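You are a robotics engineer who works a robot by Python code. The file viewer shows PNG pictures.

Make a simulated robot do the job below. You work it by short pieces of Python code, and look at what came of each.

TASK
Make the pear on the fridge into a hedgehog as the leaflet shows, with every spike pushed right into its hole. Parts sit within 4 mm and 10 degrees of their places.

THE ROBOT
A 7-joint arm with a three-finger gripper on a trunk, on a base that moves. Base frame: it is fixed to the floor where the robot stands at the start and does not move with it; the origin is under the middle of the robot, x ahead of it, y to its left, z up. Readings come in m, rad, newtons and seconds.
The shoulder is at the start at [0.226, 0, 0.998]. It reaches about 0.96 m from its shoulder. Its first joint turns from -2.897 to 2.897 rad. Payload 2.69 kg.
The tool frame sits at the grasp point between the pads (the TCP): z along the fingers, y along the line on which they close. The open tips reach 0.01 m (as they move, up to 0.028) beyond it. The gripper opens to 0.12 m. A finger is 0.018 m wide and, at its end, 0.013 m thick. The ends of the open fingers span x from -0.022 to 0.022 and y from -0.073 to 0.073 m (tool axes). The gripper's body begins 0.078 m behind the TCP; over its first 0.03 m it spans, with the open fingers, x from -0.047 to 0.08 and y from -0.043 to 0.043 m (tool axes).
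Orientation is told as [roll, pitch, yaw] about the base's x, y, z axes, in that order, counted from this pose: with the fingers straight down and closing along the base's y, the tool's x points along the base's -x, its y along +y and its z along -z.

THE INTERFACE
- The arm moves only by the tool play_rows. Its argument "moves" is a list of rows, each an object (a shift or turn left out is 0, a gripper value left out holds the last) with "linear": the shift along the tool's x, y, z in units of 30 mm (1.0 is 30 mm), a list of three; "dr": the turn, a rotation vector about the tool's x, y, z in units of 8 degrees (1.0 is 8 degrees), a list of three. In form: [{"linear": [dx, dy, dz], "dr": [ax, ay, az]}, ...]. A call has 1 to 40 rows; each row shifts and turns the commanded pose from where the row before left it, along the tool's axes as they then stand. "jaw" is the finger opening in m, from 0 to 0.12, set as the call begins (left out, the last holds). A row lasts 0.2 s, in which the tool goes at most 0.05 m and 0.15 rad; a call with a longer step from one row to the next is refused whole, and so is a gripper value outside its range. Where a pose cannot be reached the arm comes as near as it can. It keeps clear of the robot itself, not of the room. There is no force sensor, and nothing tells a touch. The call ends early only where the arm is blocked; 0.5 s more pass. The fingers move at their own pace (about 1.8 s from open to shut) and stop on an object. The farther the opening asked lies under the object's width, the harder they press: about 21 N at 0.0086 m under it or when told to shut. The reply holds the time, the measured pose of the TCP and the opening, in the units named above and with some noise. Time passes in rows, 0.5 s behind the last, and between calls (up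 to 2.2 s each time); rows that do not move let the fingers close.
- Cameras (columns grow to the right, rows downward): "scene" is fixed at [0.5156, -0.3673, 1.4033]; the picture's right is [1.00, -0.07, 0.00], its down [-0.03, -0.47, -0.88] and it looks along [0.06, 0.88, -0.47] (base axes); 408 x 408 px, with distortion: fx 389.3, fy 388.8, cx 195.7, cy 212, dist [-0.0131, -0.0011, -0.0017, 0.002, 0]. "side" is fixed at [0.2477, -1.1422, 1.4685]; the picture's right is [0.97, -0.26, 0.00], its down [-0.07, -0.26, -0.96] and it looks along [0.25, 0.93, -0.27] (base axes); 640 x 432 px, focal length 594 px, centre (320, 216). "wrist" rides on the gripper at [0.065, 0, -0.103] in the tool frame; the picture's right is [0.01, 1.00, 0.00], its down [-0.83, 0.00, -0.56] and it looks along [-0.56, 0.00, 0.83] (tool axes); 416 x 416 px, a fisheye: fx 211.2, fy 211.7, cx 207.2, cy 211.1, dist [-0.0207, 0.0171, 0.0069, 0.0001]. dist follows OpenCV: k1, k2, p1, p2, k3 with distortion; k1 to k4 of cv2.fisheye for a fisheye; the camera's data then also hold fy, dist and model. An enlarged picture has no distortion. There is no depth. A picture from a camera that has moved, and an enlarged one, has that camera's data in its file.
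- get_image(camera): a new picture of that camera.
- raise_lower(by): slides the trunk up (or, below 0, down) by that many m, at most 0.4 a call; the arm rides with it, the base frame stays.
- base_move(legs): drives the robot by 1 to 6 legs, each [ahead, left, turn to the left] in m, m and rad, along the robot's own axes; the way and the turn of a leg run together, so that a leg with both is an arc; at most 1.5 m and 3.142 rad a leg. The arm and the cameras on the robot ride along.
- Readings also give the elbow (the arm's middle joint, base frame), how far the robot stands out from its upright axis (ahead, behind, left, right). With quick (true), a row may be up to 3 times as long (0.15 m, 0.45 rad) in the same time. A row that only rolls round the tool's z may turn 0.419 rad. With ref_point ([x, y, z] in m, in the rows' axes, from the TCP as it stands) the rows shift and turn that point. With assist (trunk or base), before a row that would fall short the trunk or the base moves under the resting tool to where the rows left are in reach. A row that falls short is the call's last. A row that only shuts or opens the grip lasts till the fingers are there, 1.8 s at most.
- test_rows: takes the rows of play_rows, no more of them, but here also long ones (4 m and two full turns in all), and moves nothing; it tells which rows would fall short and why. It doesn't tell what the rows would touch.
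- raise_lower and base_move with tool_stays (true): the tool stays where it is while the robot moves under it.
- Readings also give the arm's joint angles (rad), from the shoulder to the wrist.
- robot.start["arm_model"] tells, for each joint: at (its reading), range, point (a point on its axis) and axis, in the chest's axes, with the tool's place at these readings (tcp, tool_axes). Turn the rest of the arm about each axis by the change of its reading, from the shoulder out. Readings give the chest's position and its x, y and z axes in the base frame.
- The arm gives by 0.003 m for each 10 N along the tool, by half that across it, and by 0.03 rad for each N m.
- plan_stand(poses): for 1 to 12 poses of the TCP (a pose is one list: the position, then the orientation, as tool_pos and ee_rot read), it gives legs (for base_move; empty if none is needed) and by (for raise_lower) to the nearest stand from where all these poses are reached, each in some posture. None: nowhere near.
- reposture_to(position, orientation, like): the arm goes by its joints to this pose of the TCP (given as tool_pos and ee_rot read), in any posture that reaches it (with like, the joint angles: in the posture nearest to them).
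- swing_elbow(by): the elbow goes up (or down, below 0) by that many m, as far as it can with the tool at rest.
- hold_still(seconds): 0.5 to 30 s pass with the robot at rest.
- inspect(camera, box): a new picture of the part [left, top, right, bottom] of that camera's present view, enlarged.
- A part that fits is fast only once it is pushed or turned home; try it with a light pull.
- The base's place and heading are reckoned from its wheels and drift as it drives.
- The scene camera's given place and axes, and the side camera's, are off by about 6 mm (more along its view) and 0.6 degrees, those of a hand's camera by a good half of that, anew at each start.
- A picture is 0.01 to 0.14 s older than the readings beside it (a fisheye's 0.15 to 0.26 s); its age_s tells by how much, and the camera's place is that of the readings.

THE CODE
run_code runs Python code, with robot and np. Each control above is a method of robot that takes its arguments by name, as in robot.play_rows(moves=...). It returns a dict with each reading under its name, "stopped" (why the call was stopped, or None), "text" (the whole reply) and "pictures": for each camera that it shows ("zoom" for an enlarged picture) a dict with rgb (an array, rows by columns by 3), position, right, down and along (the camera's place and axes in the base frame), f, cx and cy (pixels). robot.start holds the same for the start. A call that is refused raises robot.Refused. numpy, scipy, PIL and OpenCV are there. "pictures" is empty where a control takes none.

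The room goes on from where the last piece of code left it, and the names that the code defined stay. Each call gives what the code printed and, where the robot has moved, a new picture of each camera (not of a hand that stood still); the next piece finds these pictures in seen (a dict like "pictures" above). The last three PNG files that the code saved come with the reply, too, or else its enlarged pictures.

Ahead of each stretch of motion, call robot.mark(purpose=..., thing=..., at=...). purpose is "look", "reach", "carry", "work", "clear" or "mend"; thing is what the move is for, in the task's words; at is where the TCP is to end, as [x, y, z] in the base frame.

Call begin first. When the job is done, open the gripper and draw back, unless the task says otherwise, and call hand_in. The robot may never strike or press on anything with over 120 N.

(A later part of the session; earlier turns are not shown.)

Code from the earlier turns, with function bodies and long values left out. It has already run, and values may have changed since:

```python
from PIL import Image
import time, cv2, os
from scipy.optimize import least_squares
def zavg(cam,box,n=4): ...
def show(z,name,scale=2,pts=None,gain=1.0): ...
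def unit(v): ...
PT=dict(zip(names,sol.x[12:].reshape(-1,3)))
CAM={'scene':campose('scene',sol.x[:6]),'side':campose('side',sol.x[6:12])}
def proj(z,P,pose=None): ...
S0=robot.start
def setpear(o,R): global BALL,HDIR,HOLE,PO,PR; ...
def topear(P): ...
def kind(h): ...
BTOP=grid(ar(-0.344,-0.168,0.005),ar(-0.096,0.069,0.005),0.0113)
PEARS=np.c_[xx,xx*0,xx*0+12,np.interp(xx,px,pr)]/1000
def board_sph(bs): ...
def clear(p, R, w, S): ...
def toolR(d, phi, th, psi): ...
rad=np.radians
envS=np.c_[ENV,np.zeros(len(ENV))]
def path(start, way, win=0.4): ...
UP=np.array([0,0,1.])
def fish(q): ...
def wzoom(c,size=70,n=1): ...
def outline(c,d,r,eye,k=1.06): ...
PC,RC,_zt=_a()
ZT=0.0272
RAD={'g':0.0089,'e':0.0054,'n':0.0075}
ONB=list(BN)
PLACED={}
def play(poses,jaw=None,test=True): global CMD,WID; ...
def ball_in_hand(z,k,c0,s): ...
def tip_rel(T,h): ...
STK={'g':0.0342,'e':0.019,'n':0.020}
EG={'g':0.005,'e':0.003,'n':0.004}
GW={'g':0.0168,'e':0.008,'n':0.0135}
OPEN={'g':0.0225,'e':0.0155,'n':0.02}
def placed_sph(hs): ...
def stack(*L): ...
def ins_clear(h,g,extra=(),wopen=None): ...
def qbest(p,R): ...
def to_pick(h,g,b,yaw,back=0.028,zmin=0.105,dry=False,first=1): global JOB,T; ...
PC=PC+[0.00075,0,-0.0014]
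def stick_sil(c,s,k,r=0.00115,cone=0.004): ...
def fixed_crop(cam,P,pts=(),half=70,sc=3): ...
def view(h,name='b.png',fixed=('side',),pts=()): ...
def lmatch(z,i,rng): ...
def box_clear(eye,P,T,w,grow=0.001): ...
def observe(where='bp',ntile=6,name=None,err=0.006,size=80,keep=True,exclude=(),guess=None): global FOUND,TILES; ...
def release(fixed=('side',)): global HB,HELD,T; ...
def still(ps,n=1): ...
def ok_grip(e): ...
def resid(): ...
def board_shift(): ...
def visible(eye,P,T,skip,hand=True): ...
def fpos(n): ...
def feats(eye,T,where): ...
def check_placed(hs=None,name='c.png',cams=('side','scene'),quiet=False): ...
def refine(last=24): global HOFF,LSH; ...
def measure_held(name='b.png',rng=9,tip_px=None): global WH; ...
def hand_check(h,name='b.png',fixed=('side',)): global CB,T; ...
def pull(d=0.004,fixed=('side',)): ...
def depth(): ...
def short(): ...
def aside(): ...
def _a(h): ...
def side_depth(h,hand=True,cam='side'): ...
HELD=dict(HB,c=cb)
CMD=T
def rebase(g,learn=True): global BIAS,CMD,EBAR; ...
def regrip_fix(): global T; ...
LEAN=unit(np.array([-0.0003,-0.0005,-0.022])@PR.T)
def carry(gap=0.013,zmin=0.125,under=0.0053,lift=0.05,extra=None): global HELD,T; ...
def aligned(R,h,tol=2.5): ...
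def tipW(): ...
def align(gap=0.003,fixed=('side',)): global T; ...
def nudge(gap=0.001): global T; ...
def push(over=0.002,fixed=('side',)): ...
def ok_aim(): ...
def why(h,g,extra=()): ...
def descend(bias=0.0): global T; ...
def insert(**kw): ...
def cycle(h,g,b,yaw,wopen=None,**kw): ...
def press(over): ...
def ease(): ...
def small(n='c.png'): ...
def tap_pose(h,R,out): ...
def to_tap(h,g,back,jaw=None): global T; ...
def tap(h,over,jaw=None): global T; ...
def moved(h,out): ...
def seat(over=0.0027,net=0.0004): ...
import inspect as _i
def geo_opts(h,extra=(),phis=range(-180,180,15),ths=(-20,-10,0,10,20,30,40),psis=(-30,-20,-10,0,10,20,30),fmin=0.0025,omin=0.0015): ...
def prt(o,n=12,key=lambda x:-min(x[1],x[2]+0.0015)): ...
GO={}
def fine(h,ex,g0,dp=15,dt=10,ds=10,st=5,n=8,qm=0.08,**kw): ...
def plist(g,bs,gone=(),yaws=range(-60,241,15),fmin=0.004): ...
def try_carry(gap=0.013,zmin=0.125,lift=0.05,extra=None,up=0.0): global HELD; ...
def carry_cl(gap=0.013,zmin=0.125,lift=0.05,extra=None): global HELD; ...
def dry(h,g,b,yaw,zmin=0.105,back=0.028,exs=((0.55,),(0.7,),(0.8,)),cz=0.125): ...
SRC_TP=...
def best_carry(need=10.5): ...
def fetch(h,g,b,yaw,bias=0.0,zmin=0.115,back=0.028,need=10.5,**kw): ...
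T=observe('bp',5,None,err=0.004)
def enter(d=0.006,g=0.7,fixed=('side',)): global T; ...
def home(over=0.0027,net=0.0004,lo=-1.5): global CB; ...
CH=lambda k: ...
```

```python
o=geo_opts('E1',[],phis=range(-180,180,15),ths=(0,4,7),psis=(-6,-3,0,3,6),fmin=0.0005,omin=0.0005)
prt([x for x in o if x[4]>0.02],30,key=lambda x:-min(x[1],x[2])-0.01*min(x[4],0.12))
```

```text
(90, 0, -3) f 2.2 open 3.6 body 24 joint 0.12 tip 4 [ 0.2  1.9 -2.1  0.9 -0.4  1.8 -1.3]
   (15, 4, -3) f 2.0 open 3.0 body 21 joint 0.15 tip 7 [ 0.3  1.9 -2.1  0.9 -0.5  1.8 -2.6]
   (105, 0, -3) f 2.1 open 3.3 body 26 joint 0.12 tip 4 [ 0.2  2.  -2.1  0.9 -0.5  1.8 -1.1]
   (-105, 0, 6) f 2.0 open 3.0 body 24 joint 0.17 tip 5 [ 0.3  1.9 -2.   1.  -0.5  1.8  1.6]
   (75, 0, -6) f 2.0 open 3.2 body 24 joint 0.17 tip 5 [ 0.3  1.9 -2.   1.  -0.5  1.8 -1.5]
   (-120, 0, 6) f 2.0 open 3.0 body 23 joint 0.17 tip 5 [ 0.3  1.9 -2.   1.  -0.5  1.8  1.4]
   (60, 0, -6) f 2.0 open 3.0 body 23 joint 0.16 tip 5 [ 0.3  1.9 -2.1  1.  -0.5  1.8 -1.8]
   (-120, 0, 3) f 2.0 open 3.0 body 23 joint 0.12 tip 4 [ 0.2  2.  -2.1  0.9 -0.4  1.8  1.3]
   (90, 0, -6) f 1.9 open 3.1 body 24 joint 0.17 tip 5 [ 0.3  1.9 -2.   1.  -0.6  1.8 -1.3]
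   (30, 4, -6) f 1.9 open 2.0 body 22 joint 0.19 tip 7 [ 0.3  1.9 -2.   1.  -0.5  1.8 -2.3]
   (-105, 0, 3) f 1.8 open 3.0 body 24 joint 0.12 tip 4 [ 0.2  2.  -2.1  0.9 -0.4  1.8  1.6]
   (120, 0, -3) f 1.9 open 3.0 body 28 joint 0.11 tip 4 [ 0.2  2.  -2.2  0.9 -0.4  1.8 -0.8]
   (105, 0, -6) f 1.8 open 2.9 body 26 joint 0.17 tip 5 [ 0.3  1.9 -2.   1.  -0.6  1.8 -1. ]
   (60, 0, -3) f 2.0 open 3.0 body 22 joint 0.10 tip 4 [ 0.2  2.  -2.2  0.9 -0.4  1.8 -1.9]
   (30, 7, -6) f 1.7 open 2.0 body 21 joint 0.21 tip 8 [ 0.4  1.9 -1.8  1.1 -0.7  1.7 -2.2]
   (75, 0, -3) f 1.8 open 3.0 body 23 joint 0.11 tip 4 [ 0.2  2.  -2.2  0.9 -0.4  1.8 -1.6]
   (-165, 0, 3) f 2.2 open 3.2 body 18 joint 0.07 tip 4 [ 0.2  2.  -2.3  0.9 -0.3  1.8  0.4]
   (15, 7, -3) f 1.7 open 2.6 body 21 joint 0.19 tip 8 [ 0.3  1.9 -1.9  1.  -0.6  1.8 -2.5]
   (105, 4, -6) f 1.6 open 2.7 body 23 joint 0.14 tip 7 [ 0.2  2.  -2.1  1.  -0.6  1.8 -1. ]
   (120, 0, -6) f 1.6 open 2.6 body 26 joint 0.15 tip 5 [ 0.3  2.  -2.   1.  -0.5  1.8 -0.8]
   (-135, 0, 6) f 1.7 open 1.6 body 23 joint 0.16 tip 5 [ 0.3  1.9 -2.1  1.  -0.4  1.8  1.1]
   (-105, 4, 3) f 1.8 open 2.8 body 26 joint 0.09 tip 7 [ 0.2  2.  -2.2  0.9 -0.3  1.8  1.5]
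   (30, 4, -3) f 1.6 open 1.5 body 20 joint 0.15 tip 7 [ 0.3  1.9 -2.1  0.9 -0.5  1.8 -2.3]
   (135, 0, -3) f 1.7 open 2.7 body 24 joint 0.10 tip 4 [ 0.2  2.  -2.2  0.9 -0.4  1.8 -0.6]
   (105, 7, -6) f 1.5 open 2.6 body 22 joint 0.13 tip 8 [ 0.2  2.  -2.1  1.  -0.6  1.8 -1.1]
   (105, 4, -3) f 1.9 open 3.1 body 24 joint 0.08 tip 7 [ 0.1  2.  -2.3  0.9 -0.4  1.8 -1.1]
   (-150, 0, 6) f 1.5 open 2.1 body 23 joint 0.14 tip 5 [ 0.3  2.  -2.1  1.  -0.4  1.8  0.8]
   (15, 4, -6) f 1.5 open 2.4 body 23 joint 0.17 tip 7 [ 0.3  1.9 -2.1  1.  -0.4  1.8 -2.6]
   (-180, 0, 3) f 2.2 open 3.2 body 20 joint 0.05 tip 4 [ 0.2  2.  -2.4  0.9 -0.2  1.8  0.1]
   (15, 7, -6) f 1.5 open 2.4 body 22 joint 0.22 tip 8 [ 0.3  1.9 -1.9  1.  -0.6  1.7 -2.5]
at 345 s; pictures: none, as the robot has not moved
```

```python
def pick_clear(b,g,yaw,gone=()):
    k=kind(b);R=toolR(UP,rad(yaw),*rad(g[1:]));c=topear(PT['g'+b]);p=c-R@CH(k);N=board_sph([x for x in ONB if x!=b and x not in gone]);S=stack(N,np.c_[BTOP,np.zeros(len(BTOP))][np.linalg.norm(BTOP-c,axis=1)<0.05])
    f=min([clear(p-R[:,2]*s,R,OPEN[k],S)[0] for s in(0,0.004,0.009,0.016)]+[clear(p+UP*s,R,GW[k],S)[0] for s in(0,0.005,0.012)])
    global NB
    NB=min([clear(p+UP*s,R,w,stack(N))[0] for s in(0,0.005) for w in (GW[k],OPEN[k],0.0218)]) if len(N) else 1
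    S2=stack(envS,S,PEARS,placed_sph(PLACED));return f,clear(p,R,OPEN[k],S2)[1]
for g in [(-120,0,3),(-120,2,3),(-120,0,0),(120,3,0)]:
    print(g,(np.array(ins_clear('E1' if g[0]<0 else 'E0',g))*1000).round(1))
    for b in ['02','04']:
        o=[]
        for yaw in range(90,271,15):
            R=PR@toolR(UP,rad(yaw),*rad(g[1:]));p=PT['g'+b]-R@CH('e');m,q=qbest(p,R);m=min(m,qbest(p+UP*0.06,R)[0]);f,bd=pick_clear(b,g,yaw)
            o.append('%d:%.1f/%.0f/%.0f/%.2f/q%.1f'%(yaw,f*1e3,NB*1e3,bd*1e3,m,q[6]))
        print('  ',b,' '.join(o))
print((topear(PT['g02'])*1000).round(2),(topear(PT['g04'])*1000).round(2),(topear(PT['g03'])*1000).round(2),BTOP[:,2].mean()*1000)
```

```text
(-120, 0, 3) [ 2.   3.  22.6]
   02 90:2.9/12/34/0.28/q-0.2 105:2.8/15/36/0.29/q0.0 120:2.8/19/38/0.31/q0.3 135:2.9/14/35/0.31/q0.6 150:2.8/8/33/0.31/q0.8 165:2.8/3/32/0.31/q1.1 180:2.9/3/32/0.31/q1.4 195:2.8/1/32/0.31/q1.7 210:1.1/-2/31/0.31/q1.9 225:1.8/1/31/0.31/q2.2 240:2.8/7/32/0.31/q2.5 255:2.8/7/33/0.28/q2.7 270:0.3/0/31/0.09/q2.9
   04 90:0.0/0/31/0.27/q-0.2 105:-3.0/-3/29/0.29/q0.1 120:-6.5/-6/29/0.30/q0.3 135:-4.8/-7/28/0.31/q0.6 150:0.6/-2/28/0.31/q0.9 165:2.8/1/28/0.31/q1.1 180:2.8/2/28/0.31/q1.4 195:2.8/1/28/0.31/q1.7 210:0.6/-2/28/0.31/q2.0 225:1.3/1/29/0.31/q2.2 240:2.8/6/30/0.31/q2.5 255:2.8/10/32/0.28/q2.7 270:2.8/12/34/0.09/q2.9
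(-120, 2, 3) [ 2.2  3.2 23.7]
   02 90:2.5/12/33/0.26/q-0.2 105:2.4/15/35/0.26/q0.0 120:2.4/19/37/0.27/q0.3 135:2.4/14/34/0.29/q0.6 150:2.4/8/32/0.31/q0.8 165:2.5/3/31/0.31/q1.1 180:2.5/3/32/0.31/q1.4 195:2.3/1/32/0.31/q1.7 210:1.1/-2/32/0.31/q1.9 225:1.8/1/32/0.31/q2.2 240:2.4/7/33/0.31/q2.5 255:2.3/7/34/0.29/q2.7 270:0.2/0/32/0.09/q2.9
   04 90:-0.1/-0/32/0.27/q-0.2 105:-3.1/-3/30/0.27/q0.0 120:-6.6/-7/30/0.27/q0.3 135:-4.8/-7/29/0.28/q0.6 150:0.6/-2/29/0.30/q0.8 165:2.3/1/28/0.31/q1.1 180:2.3/2/28/0.31/q1.4 195:2.4/1/28/0.31/q1.7 210:0.5/-2/28/0.31/q1.9 225:1.2/1/28/0.31/q2.2 240:2.3/6/29/0.31/q2.5 255:2.4/10/31/0.28/q2.7 270:2.5/11/33/0.09/q2.9
(-120, 0, 0) [ 1.5  2.5 21.7]
   02 90:3.9/12/34/0.29/q-0.2 105:3.9/15/36/0.29/q0.1 120:3.9/19/37/0.29/q0.3 135:3.9/14/34/0.29/q0.6 150:3.9/8/31/0.29/q0.9 165:3.9/3/30/0.29/q1.1 180:3.9/3/30/0.29/q1.4 195:3.9/2/30/0.29/q1.7 210:1.0/-2/30/0.29/q1.9 225:1.7/1/30/0.29/q2.2 240:3.9/7/31/0.29/q2.4 255:3.9/7/33/0.29/q2.7 270:0.4/0/31/0.12/q2.9
   04 90:0.1/0/31/0.29/q-0.2 105:-3.0/-3/30/0.29/q0.1 120:-6.5/-6/30/0.29/q0.4 135:-4.6/-7/30/0.29/q0.6 150:0.7/-2/30/0.29/q0.9 165:3.9/2/30/0.29/q1.2 180:3.9/3/30/0.29/q1.4 195:3.9/1/30/0.29/q1.7 210:0.7/-2/30/0.28/q1.9 225:1.3/1/30/0.28/q2.2 240:3.9/6/31/0.28/q2.5 255:3.9/10/32/0.28/q2.7 270:3.9/12/34/0.11/q2.9
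(120, 3, 0) [ 2.1  3.3 25.2]
   02 90:3.3/11/32/0.26/q-0.2 105:3.1/15/34/0.26/q0.1 120:3.1/19/35/0.26/q0.3 135:3.1/14/33/0.26/q0.6 150:3.1/8/31/0.26/q0.8 165:3.1/3/30/0.27/q1.1 180:3.2/3/30/0.28/q1.4 195:3.1/2/30/0.29/q1.6 210:1.0/-2/31/0.31/q1.9 225:1.8/1/31/0.31/q2.2 240:3.1/7/33/0.31/q2.4 255:3.1/7/34/0.31/q2.7 270:0.4/0/33/0.13/q2.9
   04 90:0.1/0/32/0.27/q-0.2 105:-3.1/-3/31/0.27/q0.1 120:-6.4/-6/31/0.27/q0.3 135:-4.6/-7/31/0.27/q0.6 150:0.7/-2/31/0.27/q0.8 165:3.1/2/30/0.27/q1.1 180:3.2/3/30/0.27/q1.4 195:3.1/1/29/0.29/q1.6 210:0.7/-2/29/0.30/q1.9 225:1.2/1/29/0.31/q2.2 240:3.1/6/30/0.31/q2.4 255:3.1/9/31/0.31/q2.7 270:3.2/11/32/0.11/q2.9
[-257.32  -74.28   18.69] [-325.41  -74.3    18.67] [-291.44  -74.14   20.92] 11.3
at 345 s; pictures: none, as the robot has not moved
```

```python
SRC_TP=SRC_TP.replace("jaw=None if abs(WID-OPEN[k])<0.003 else OPEN[k]","jaw=None").replace("cl=path_clear(ps,OPEN[k])","cl=path_clear(ps,WID)");exec(SRC_TP)
h,g,b,yaw='E1',(-120,1.5,3),'02',140
to_pick(h,g,b,yaw,first=0,zmin=0.115,dry=True);CK=best_carry();print(CK)
rebase(0.0,False);to_pick(h,g,b,yaw,first=0,zmin=0.115);check_placed(name='c.png')
print('berry in hand',(T[1].T@(PT['g'+b]-T[0])*1000).round(2))
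z=wzoom(fish((T[1].T@(PT['g'+b]-T[0])-PC)@RC),70,1);Image.fromarray(show(z,None,1.25,gain=1.3)).save('b.png')
```

```text
way: rows 19 fingers after leaving 14.3 fingers 3.4 body 25.5
carry 0.125 (0.85,) (29, np.float64(10.5), np.float64(33.9), np.float64(14.1))
{'zmin': 0.125, 'extra': (0.85,)}
way: rows 19 fingers after leaving 14.3 fingers 3.3 body 25.8
t=348.4 rows 19 meas-cmd mm [-1.  -1.3  4.3] deg [ 0.03  0.07 -0.2 ] w 0.0218 q [-0.03  1.92 -1.57  1.61 -1.16  1.54  0.62] chest 1.0322 
seen 14+0l rms 0.51 worst g04 1.0 sd [0.13 0.14 0.3 ] | off cmd [-1.88 -1.11  2.03] deg [-0.36  0.29 -0.77] | base-model [ 9.   2.  -3.9]
side off nominal: A1 [ 0.  -0.2] A0 [-0.  -0.1] A2 [-0.1 -0. ] B3 [ 0.2 -0.1] B2 [-0.1 -0.2] B0 [0.1 0.3] B1 [ 0.2 -0.1] D4 [0.  0.2] D1 [0.1 0.1]
scene off nominal: A1 [ 0.1 -0.1] A0 [-0.  0.] A3 [-0.1  0.1] B4 [0.1 0.3] B3 [0.2 0.1] B0 [0.1 0.4] C0 [0. 0.] D4 [0.1 0.3] D3 [0.2 0.1] D0 [-0.   0.3] D1 [0.1 0.2] D2 [-0.3  0.2]
berry in hand [ 6.05  2.35 45.6 ]
at 348 s; pictures: scene, wrist, side, c.png, b.png
```

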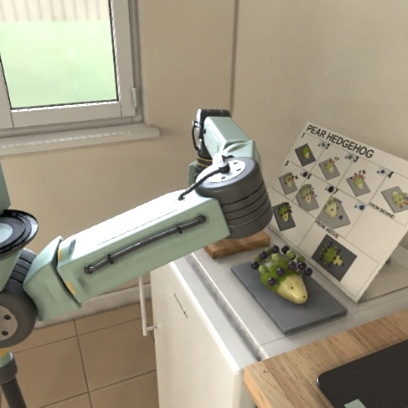

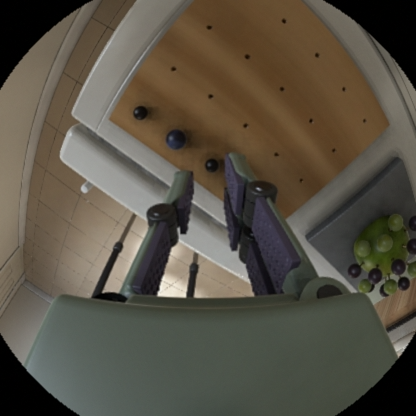

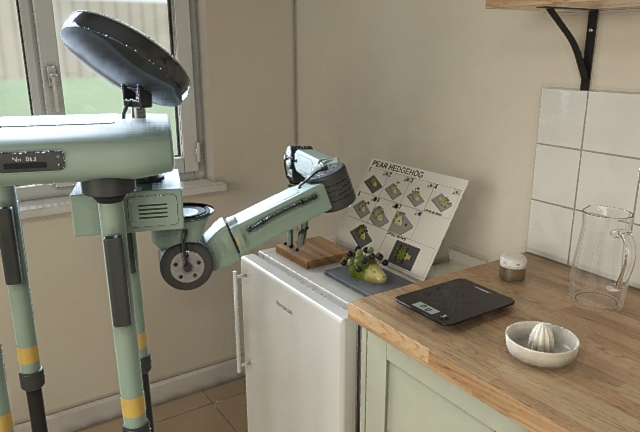

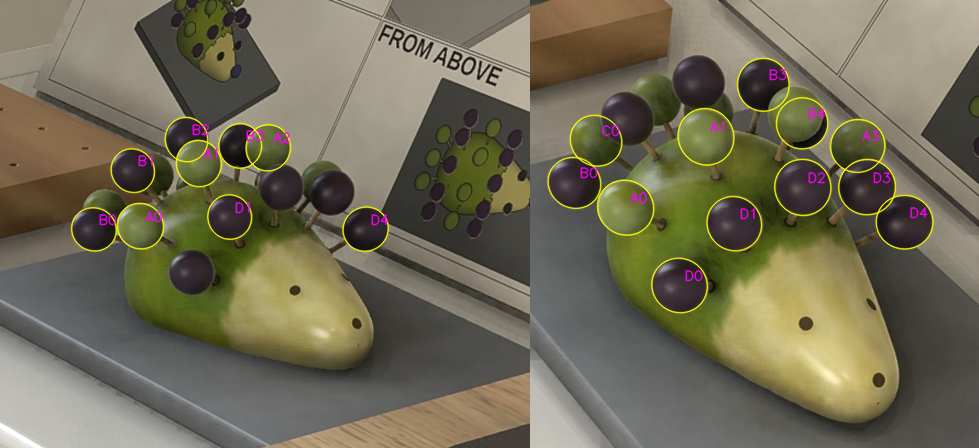

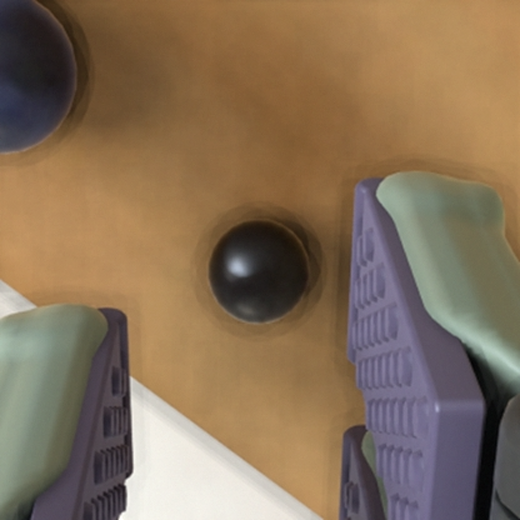

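```python
e=descend();print(e,CH('e')*1000)
if e[0]>1.2 or e[1]>1.4 or e[2]>1.2: e=regrip_fix()
def hand_pic(c,name='b.png',fixed=('side','scene')):
    z=wzoom(fish((T[1].T@(c-T[0])-PC)@RC),60,1);Image.fromarray(np.hstack([show(z,None,1.25,gain=1.3)]+[fixed_crop(cm,c,(),65,4) for cm in fixed])).save(name)
hand_pic(PT['g'+b],fixed=('side',))
```

```text
t=350.8 rows 10 meas-cmd mm [ 1.  -1.2  3.2] deg [ 0.21 -0.08  0.19] w 0.0168 q [-0.03  1.9  -1.6   1.63 -1.19  1.52  0.62] chest 1.0322 
seen 13+0l rms 0.58 worst g03 1.0 sd [0.08 0.08 0.27] | off cmd [-0.83 -0.71  2.31] deg [-0.05  0.15 -0.42] | base-model [ 9.2  1.  -5.2]
berry in hand [ 6.39  1.18 25.95]
[0.0857 1.1794 2.2475] [ 6.3  0.  23.7]
t=351.9 rows 5 meas-cmd mm [1.2 1.3 1.8] deg [ 0.23 -0.15  0.4 ] w 0.0168 q [-0.03  1.89 -1.6   1.63 -1.19  1.51  0.62] chest 1.0322 
seen 13+0l rms 0.54 worst g04 1.2 sd [0.08 0.08 0.26] | off cmd [ 0.03 -0.1   0.49] deg [-0.06  0.16 -0.22] | base-model [10.7  2.1 -4.8]
berry in hand [ 6.41  0.04 24.19]
at 352 s; pictures: scene, wrist, side, b.png
```

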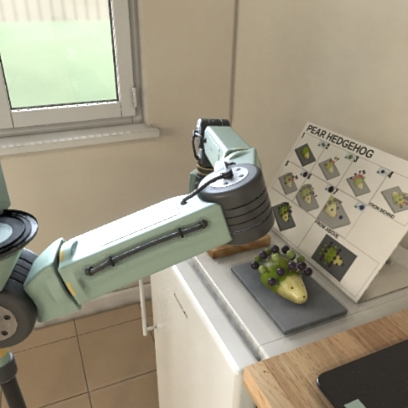

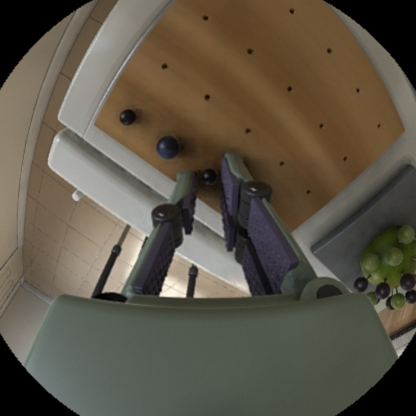

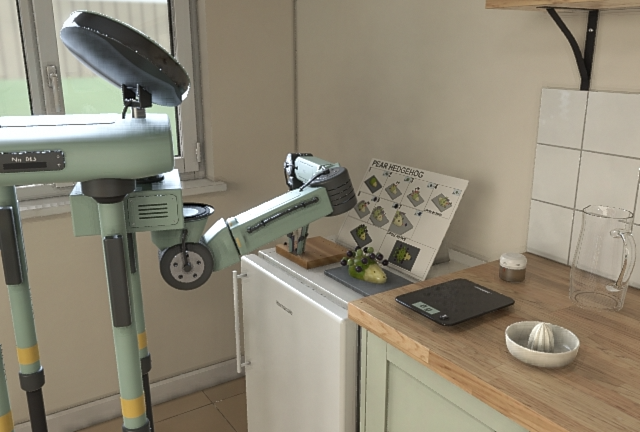

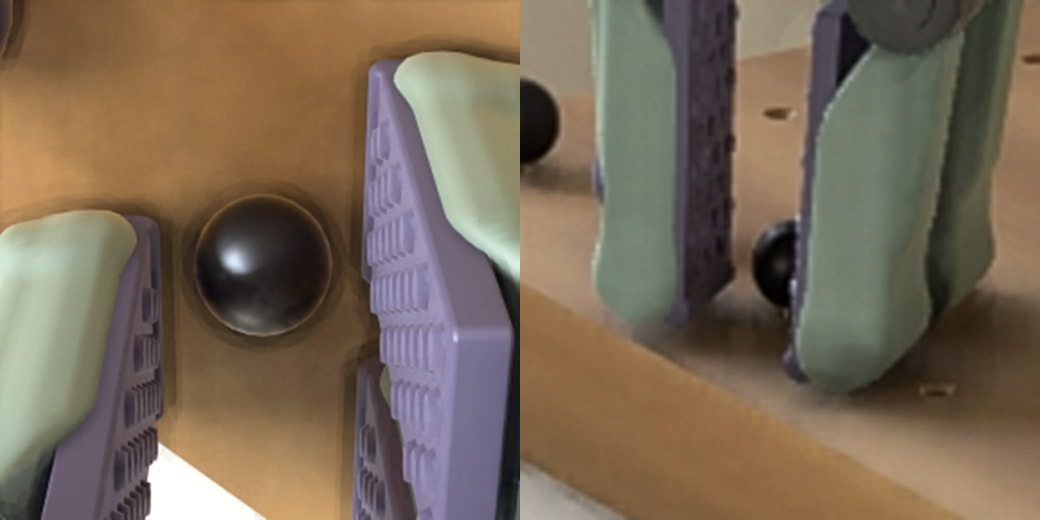

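```python
SRC_CA=_i.getsource(carry).replace("extra=None):","extra=None,wait=3,meas=True):").replace("ps=[CMD]*3+still(path(CMD,way));cl=path_clear(ps,GW[k])","ps=[CMD]*3+still(path(CMD,way));cl=path_clear(ps,GW[k]);ps=ps[3-wait:]").replace("play(ps,jaw=GW[k]-under)","play(ps,jaw=GW[k]-under if wait else None)").replace("assert WID>GW[k]-0.002","assert WID>GW[k]-0.0035").replace("measure_held();T=","(measure_held() if meas else None);T=")
exec(SRC_CA)
CG0=T[1].T@(PT['g'+b]-T[0]);T0=T
play([CMD]*3,jaw=GW['e']-0.0053)
T=observe('bp',5,None,err=0.003,exclude=('g'+b,));print('model berry in hand',(T[1].T@(PT['g'+b]-T[0])*1000).round(2))
z=wzoom(fish((CG0-PC)@RC),60,2);cs,c0,f=ball_in_hand(z,'e',CG0,T[1].T@LEAN);d=unit(cs-PC);print('seen',((PC+d*((CG0-PC)@d))*1000).round(2),'by size',(cs*1000).round(2))
hand_pic(PT['g'+b],fixed=('side',))
```

```text
t=353.1 rows 3 meas-cmd mm [2.7 0.8 1.2] deg [ 0.28 -0.12  0.4 ] w 0.0109 q [-0.03  1.89 -1.6   1.63 -1.19  1.51  0.62] chest 1.0322 
seen 12+0l rms 0.54 worst g03 1.4 sd [0.08 0.09 0.29] | off cmd [ 0.09 -0.01 -0.23] deg [-0.02  0.14 -0.23] | base-model [10.6  0.7 -4.6]
model berry in hand [ 6.36 -0.11 23.48]
seen [ 5.98 -0.07 24.  ] by size [ 7.07 -0.11 21.63]
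at 353 s; pictures: scene, wrist, side, b.png
```

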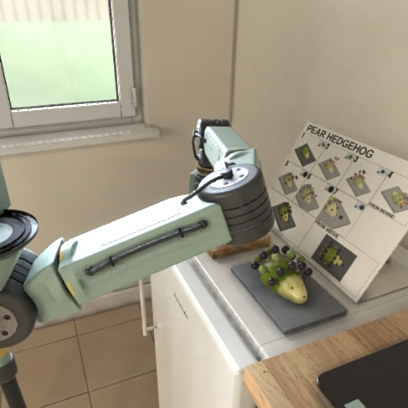

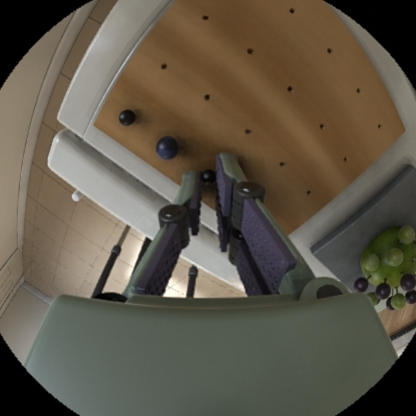

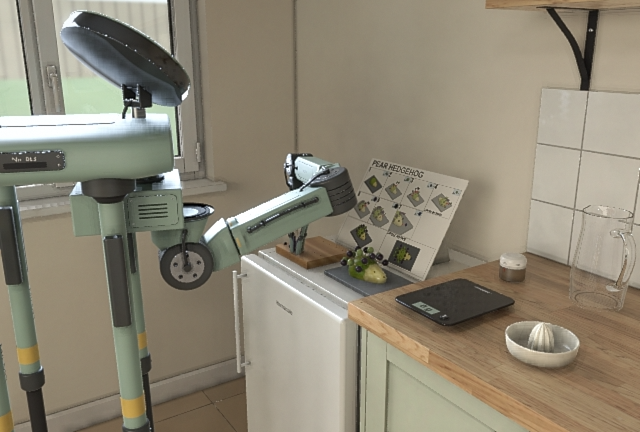

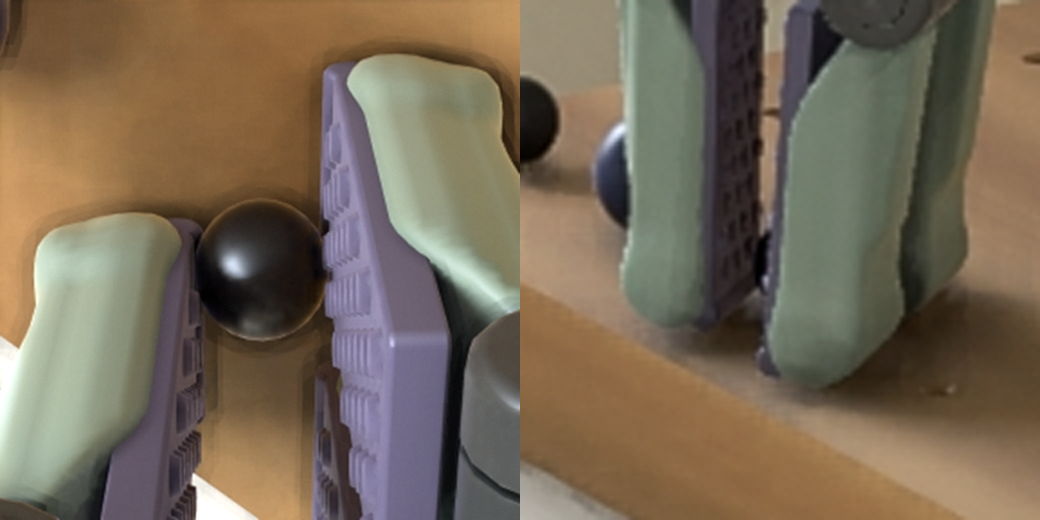

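```python
RAD['e']=0.0055
carry(wait=0,meas=False,**CK)
view('E1',pts=[tipW(),T[0]+T[1]@HELD['c']],fixed=('side','scene'))
```

```text
way: fingers 9.9 body 33.1 spike 14.0
t=358.2 rows 25 meas-cmd mm [1.6 2.4 2.9] deg [0.33 0.08 0.66] w 0.0109 q [ 0.14  1.92 -2.16  0.72 -0.42  1.96  1.24] chest 1.0292 
seen 3+7l rms 0.10 worst pD4 0.3 sd [0.32 0.18 0.19] | off cmd [-0.59  4.97 -0.04] deg [ 0.53 -0.06  0.7 ] | base-model [ 7.4 -0.2 -3.3]
E1 point: out 15.41, aside (tool x,y) [ 1.46 -4.29] angle 0.5
at 358 s; pictures: scene, wrist, side, b.png
```

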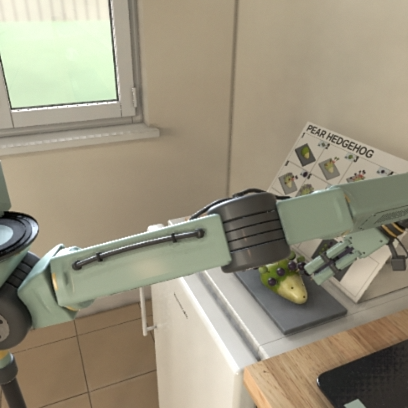

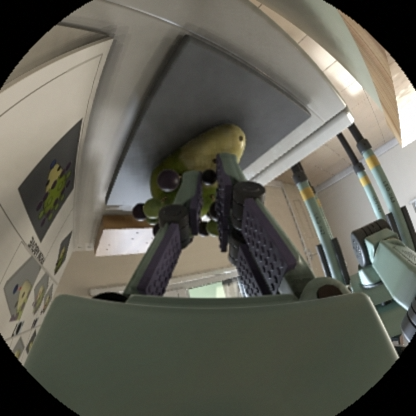

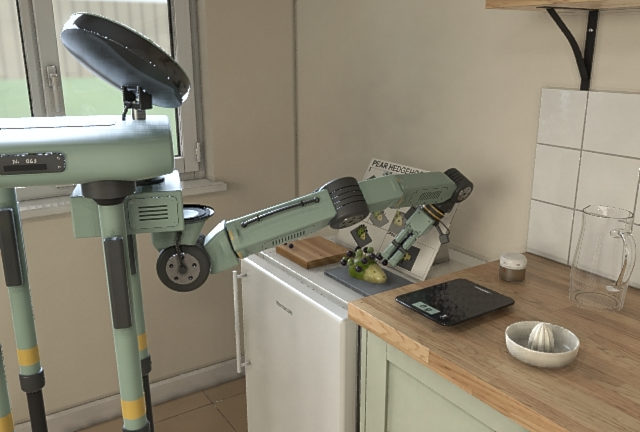

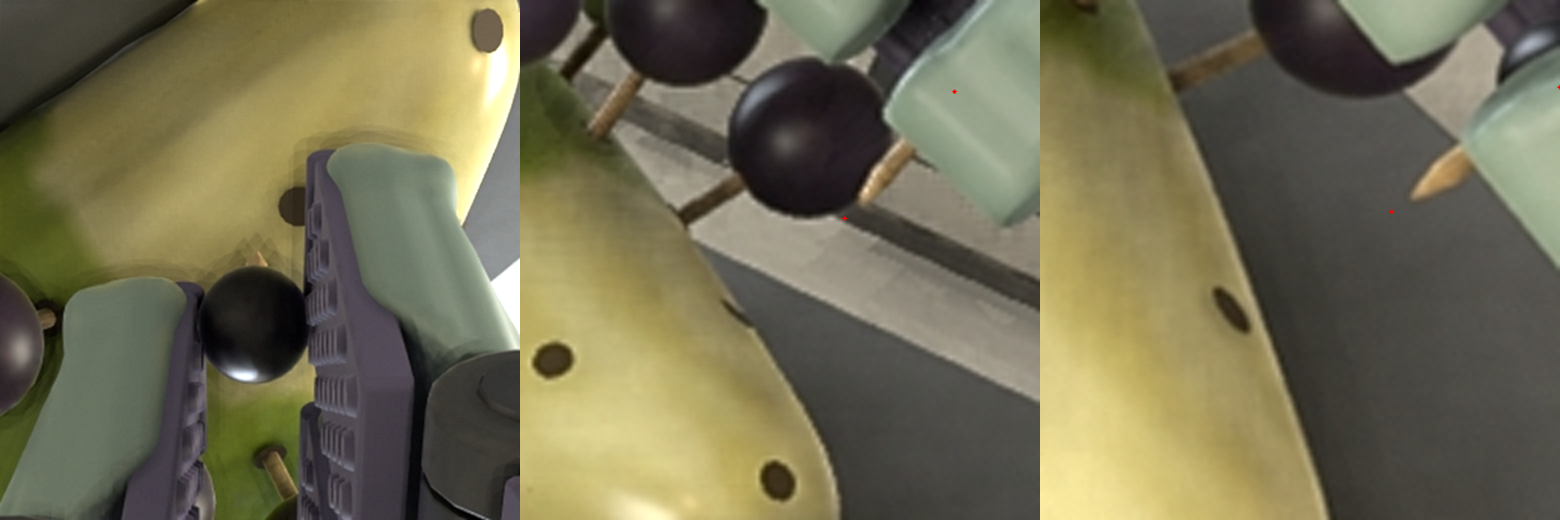

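```python
def fz(cam,P,half=40,n=4):
    b_=S0['pictures'][cam];u=proj(dict(b_,cam=cam),P);tw,th=(68,68) if cam=='scene' else(107,72)
    zz=zavg(cam,[int(u[0]-tw/2),int(u[1]-th/2),int(u[0]-tw/2)+tw,int(u[1]-th/2)+th],n);uv=proj(zz,P).astype(int)-half
    return dict(zz,rgb=zz['rgb'][uv[1]:uv[1]+2*half,uv[0]:uv[0]+2*half],cx=zz['cx']-uv[0],cy=zz['cy']-uv[1])
def wz(Ph,half=40,n=4):
    zz=wzoom(fish((Ph-PC)@RC),70,n);zz['pose']=(PC,RC);uv=proj(zz,Ph).astype(int)-half
    return dict(zz,rgb=zz['rgb'][uv[1]:uv[1]+2*half,uv[0]:uv[0]+2*half],cx=zz['cx']-uv[0],cy=zz['cy']-uv[1])
def tip_views(name='c.png',sc=6,cams=('side','scene'),mark_=True):
    global ZS
    k=HELD['k'];th=HELD['c']+HELD['s']*STK[k];ZS=[wz(th)]+[fz(c,tipW()) for c in cams];ims=[]
    for i,zz in enumerate(ZS):
        im=show(zz,None,sc,gain=1.25)
        if mark_:
            P,cn=stick_sil(HELD['c'],HELD['s'],k) if i==0 else (None,None)
            if i: 
                c=T[0]+T[1]@HELD['c'];s=T[1]@HELD['s'];L=STK[k];u=np.r_[np.linspace(RAD[k],L-0.004,8),np.linspace(L-0.003,L,4)];Q=c+s*u[:,None];n=unit(np.cross(s,Q-CAM[zz['cam']][0]));rr=0.00115*np.clip((L-u)/0.004,0,1);P=np.vstack([Q+n*rr[:,None],Q-n*rr[:,None]])
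            else: P=np.vstack([P[::3],th])
            for q in proj(zz,P): cv2.circle(im,tuple(np.round((q*sc-0.5)*16).astype(int)),20,(255,0,0),-1,cv2.LINE_AA,4)
        ims.append(im)
    Image.fromarray(np.hstack(ims)).save(name)
STK['e']=0.0168
zz=wzoom(fish((HELD['c']-PC)@RC),60,3);cs,c0,f=ball_in_hand(zz,'e',HELD['c'],HELD['s']);d=unit(cs-PC);cg=PC+d*((HELD['cg']-PC)@d);print('grip',(HELD['cg']*1000).round(2),'seen',(cg*1000).round(2),'size',(cs*1000).round(2),HELD['s'])
HELD['c']=0.85*cg+0.15*cs;tip_views();tip_rel(T,'E1')
```

```text
grip [ 6.36  0.   23.48] seen [ 6.38 -0.02 23.49] size [ 5.31  0.01 25.82] [0.0162 0.0348 0.9993]
E1 point: out 17.26, aside (tool x,y) [ 1.3  -4.32] angle 0.5
at 358 s; pictures: c.png
```

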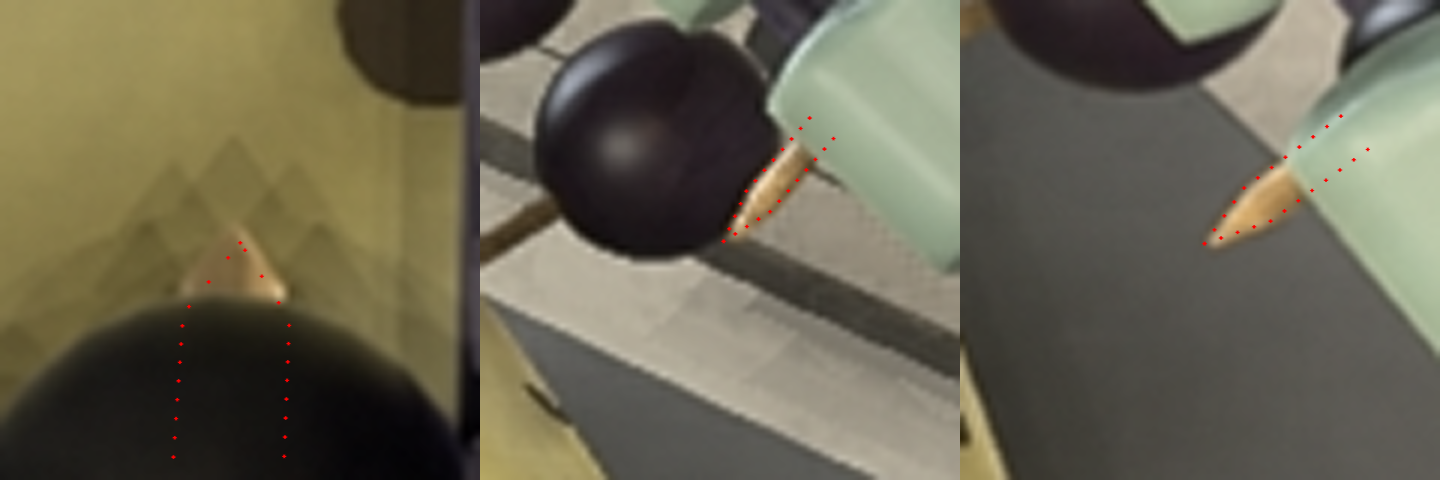

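```python
def set_tip(px,sc=6):
    k=HELD['k'];s0=HELD['s'];a=unit(np.cross([0,1,0],s0));b_=np.cross(s0,a)
    x=least_squares(lambda x:proj(ZS[0],HELD['c']+unit(s0+a*x[0]+b_*x[1])*STK[k])-(np.array(px)+0.5)/sc,[0,0]).x;HELD['s']=unit(s0+a*x[0]+b_*x[1]);print('turned',np.degrees(x).round(1),HELD['s'])
set_tip((236,224));HELD['score']=9
align(gap=0.0025);print(aside());tip_views()
```

```text
turned [ 1.5 -0.3] [0.0417 0.0297 0.9987]
t=360.1 rows 9 meas-cmd mm [ 0.3 -0.7  2. ] deg [0.06 0.11 0.42] w 0.0109 q [ 0.18  1.94 -2.15  0.84 -0.41  1.89  1.26] chest 1.0292 
seen 4+8l rms 0.26 worst pA3 0.8 sd [0.36 0.14 0.23] | off cmd [-0.43  0.95  0.25] deg [ 0.27 -0.01  0.37] | base-model [ 7.9  1.5 -4.4]
E1 point: out 3.07, aside (tool x,y) [-0.06 -0.96] angle 2.0
(np.float64(0.0030735037803462906), np.float64(0.0009600494369141947))
at 360 s; pictures: scene, wrist, side, b.png, c.png
```

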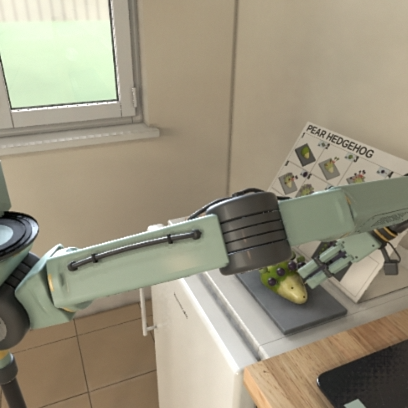

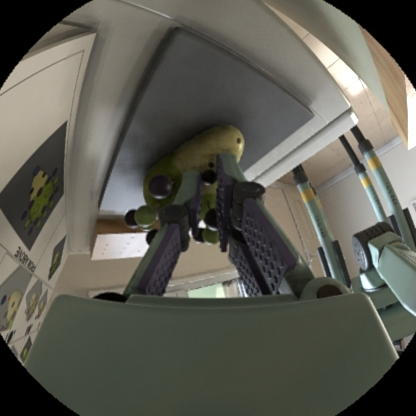

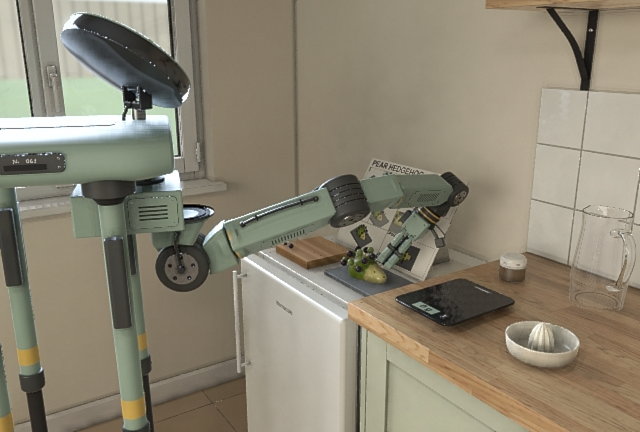

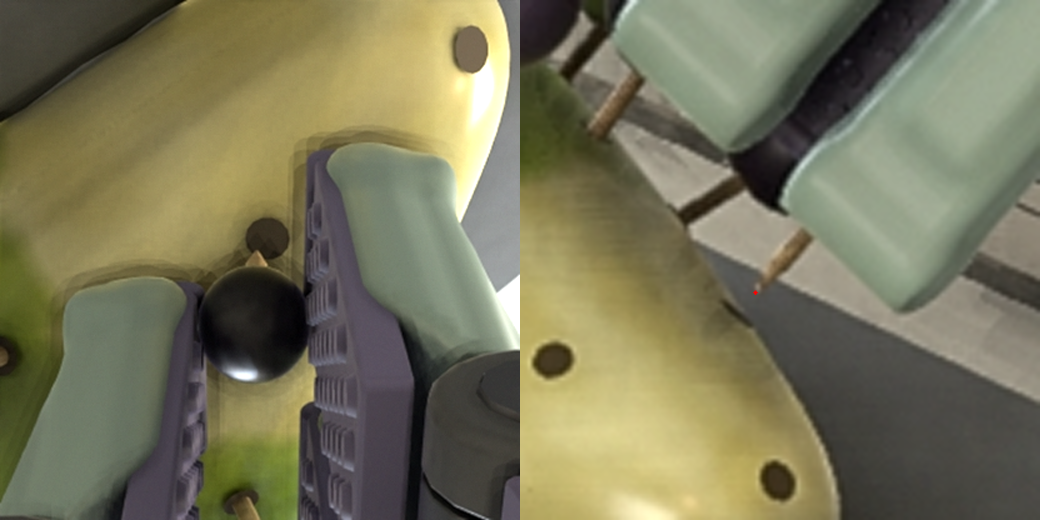

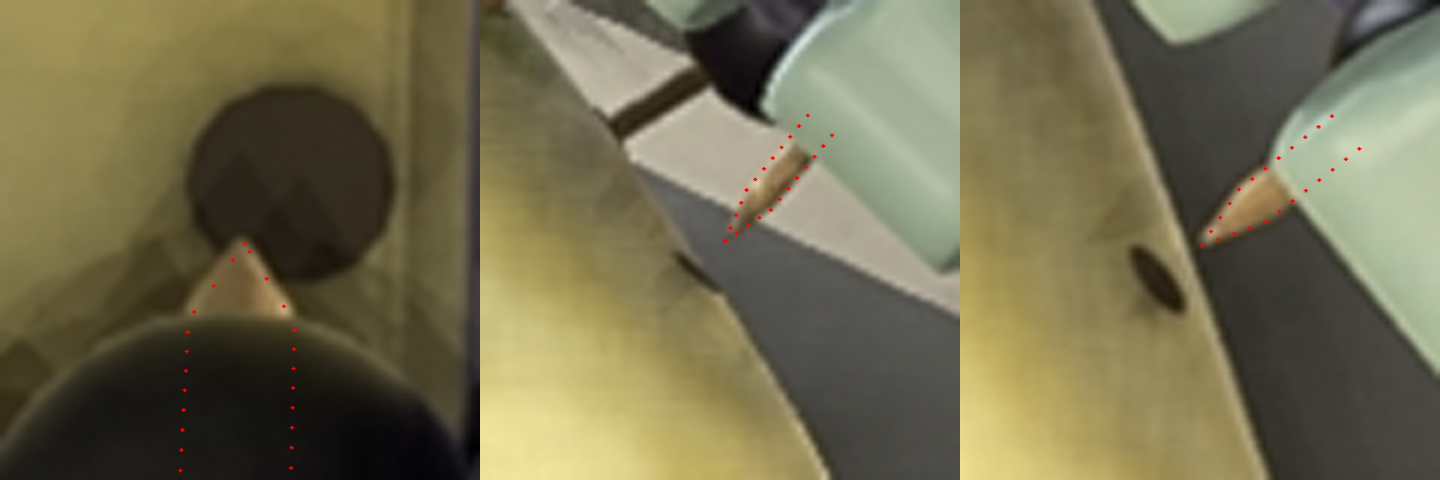

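```python
enter(0.0055,0.6);tip_views()
```

```text
t=361.8 rows 8 meas-cmd mm [1.3 0.2 2. ] deg [0.1  0.06 0.08] w 0.0109 q [ 0.2   1.95 -2.15  0.88 -0.41  1.86  1.27] chest 1.0292 
seen 4+8l rms 0.13 worst pA3 0.3 sd [0.33 0.13 0.23] | off cmd [0.46 1.31 0.11] deg [ 0.24 -0.04  0.17] | base-model [ 8.3  1.6 -4.2]
E1 point: out -4.55, aside (tool x,y) [ 0.8  -0.77] angle 2.1
at 362 s; pictures: scene, wrist, side, b.png, c.png
```

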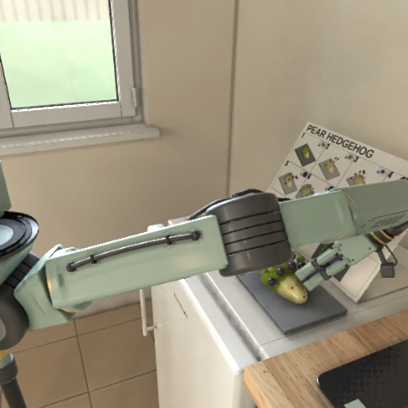

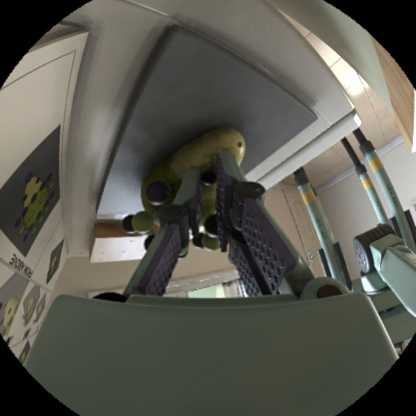

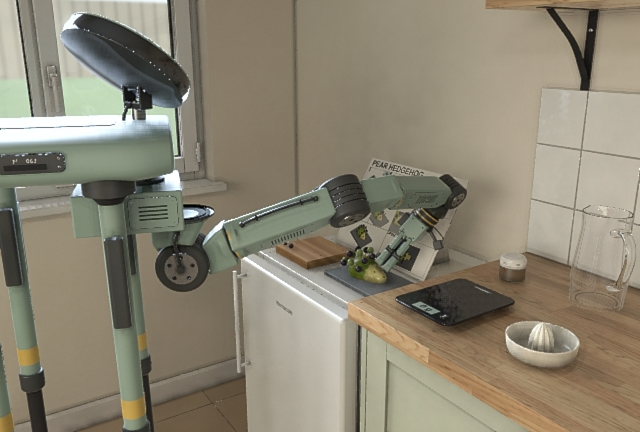

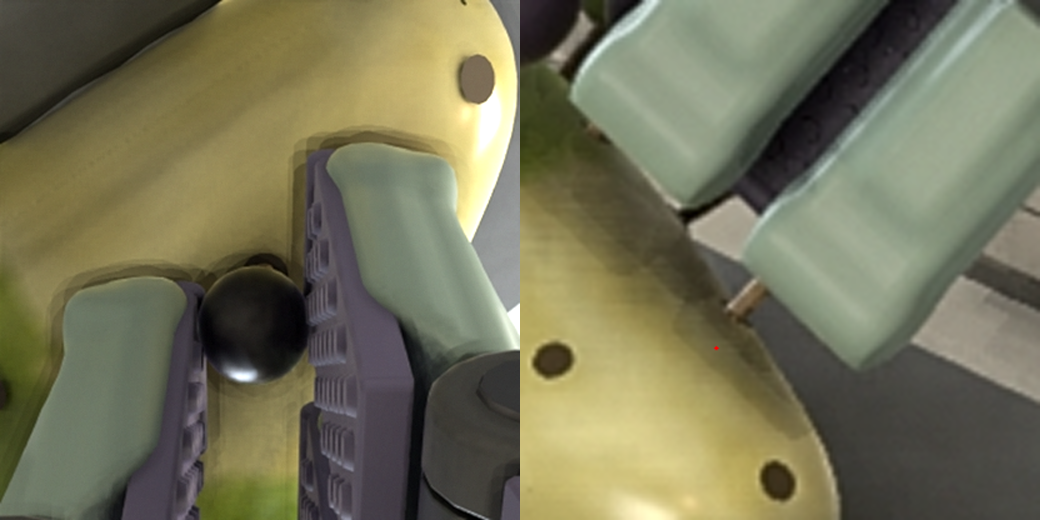

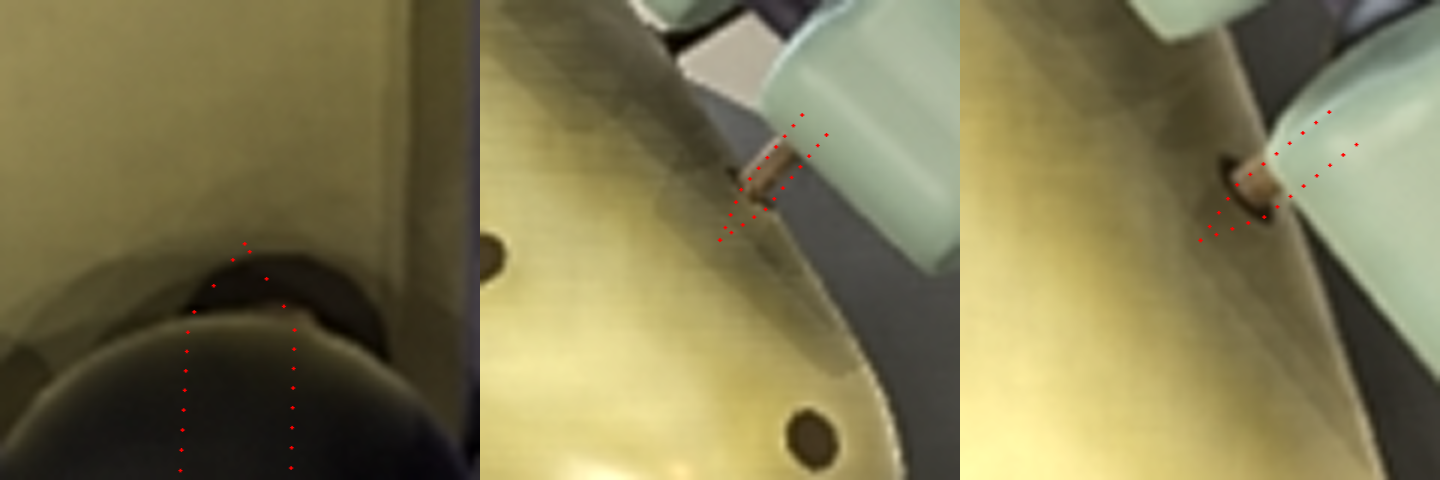

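```python
def press_lat(over,gl=0.6,fixed=('side',)):
    global CB
    h=JOB['h'];CB=HELD['c'].copy();v=T[0]+T[1]@CB-BALL[h];lat=v-HDIR[h]*(v@HDIR[h]);d=(depth()-short())/1000+over;print('lateral',(T[1].T@lat*1000).round(2),'travel %.1f'%(d*1000))
    play(still(path(CMD,[(CMD[0]-HDIR[h]*d-gl*lat,CMD[1],0.015)],0.2)));hand_check(h,fixed=fixed);print('arm short of its aim by %.1f'%short())
press_lat(0.0024,fixed=('side','scene'))
```

```text
lateral [ 0.19 -0.67  0.02] travel 7.7
t=363.3 rows 7 meas-cmd mm [ 0.6 -0.8  3.3] deg [0.1  0.19 0.16] w 0.0109 q [ 0.22  1.95 -2.14  0.92 -0.41  1.84  1.28] chest 1.0292 
seen 3+6l rms 0.20 worst pA3 0.5 sd [0.38 0.15 0.27] | off cmd [0.53 1.49 0.39] deg [0.16 0.05 0.16] | base-model [ 6.9  2.  -3.3]
in hand [ 6.22 -0.   23.86] was [ 6.22 -0.01 23.84]
E1 berry: out of place -1.14, aside (tool x,y) [ 0.03 -0.28]
arm short of its aim by 1.3
at 363 s; pictures: scene, wrist, side, b.png
```

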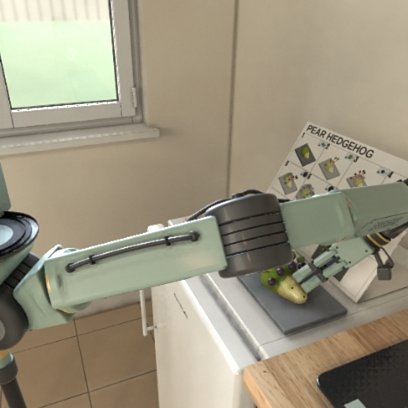

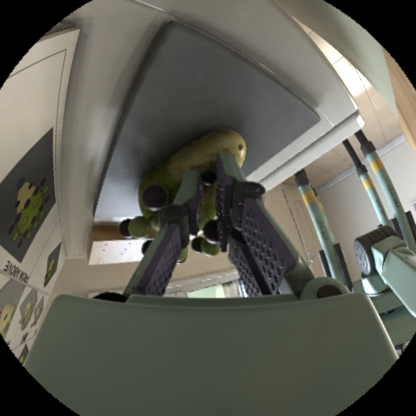

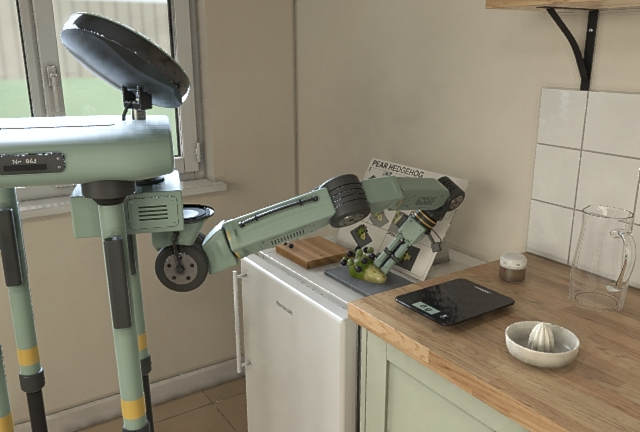

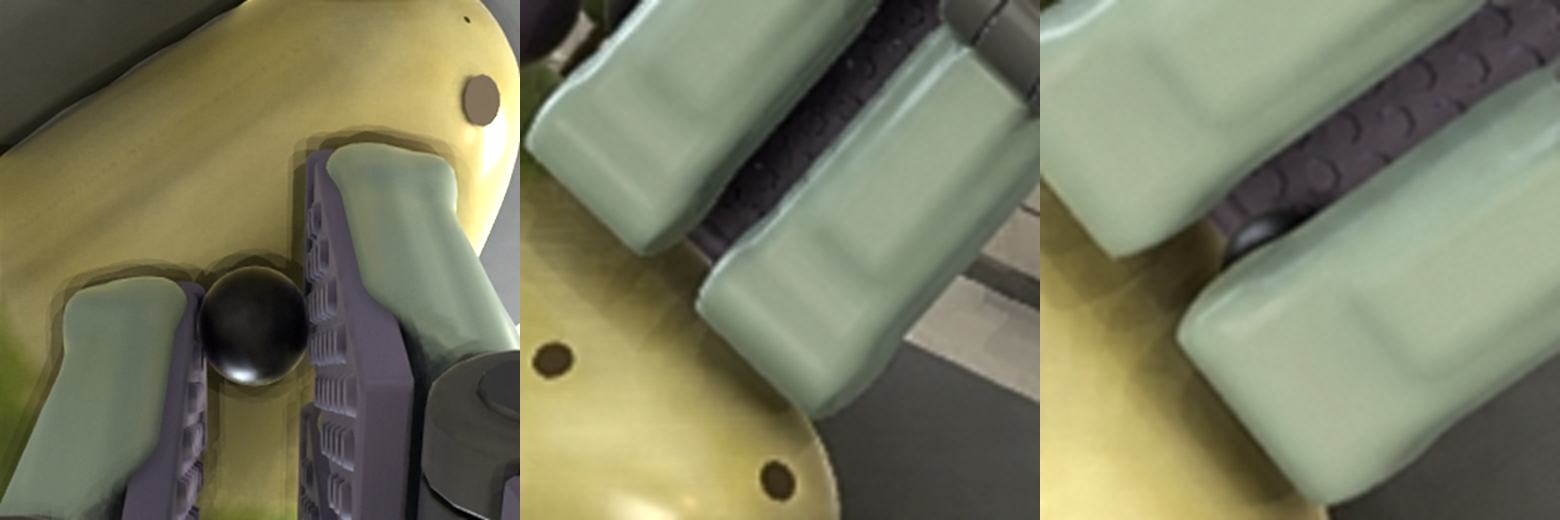

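```python
h='E1';c=T[0]+T[1]@CB;zz=fz('scene',c,45,6);im=show(zz,None,8,gain=1.6);eye=CAM['scene'][0]
for L,col in [(0.00486,(255,0,0)),(0.006,(0,255,0))]:
    C=outline(HOLE[h]+HDIR[h]*L,HDIR[h],0.0055,eye,1.0)
    for q in proj(zz,C)[::2]: cv2.circle(im,tuple(np.round((q*8-0.5)*16).astype(int)),18,col,-1,cv2.LINE_AA,4)
Image.fromarray(np.hstack([im,show(zz,None,8,gain=2.2)])).save('c.png')
```

```text
at 363 s; pictures: c.png
```

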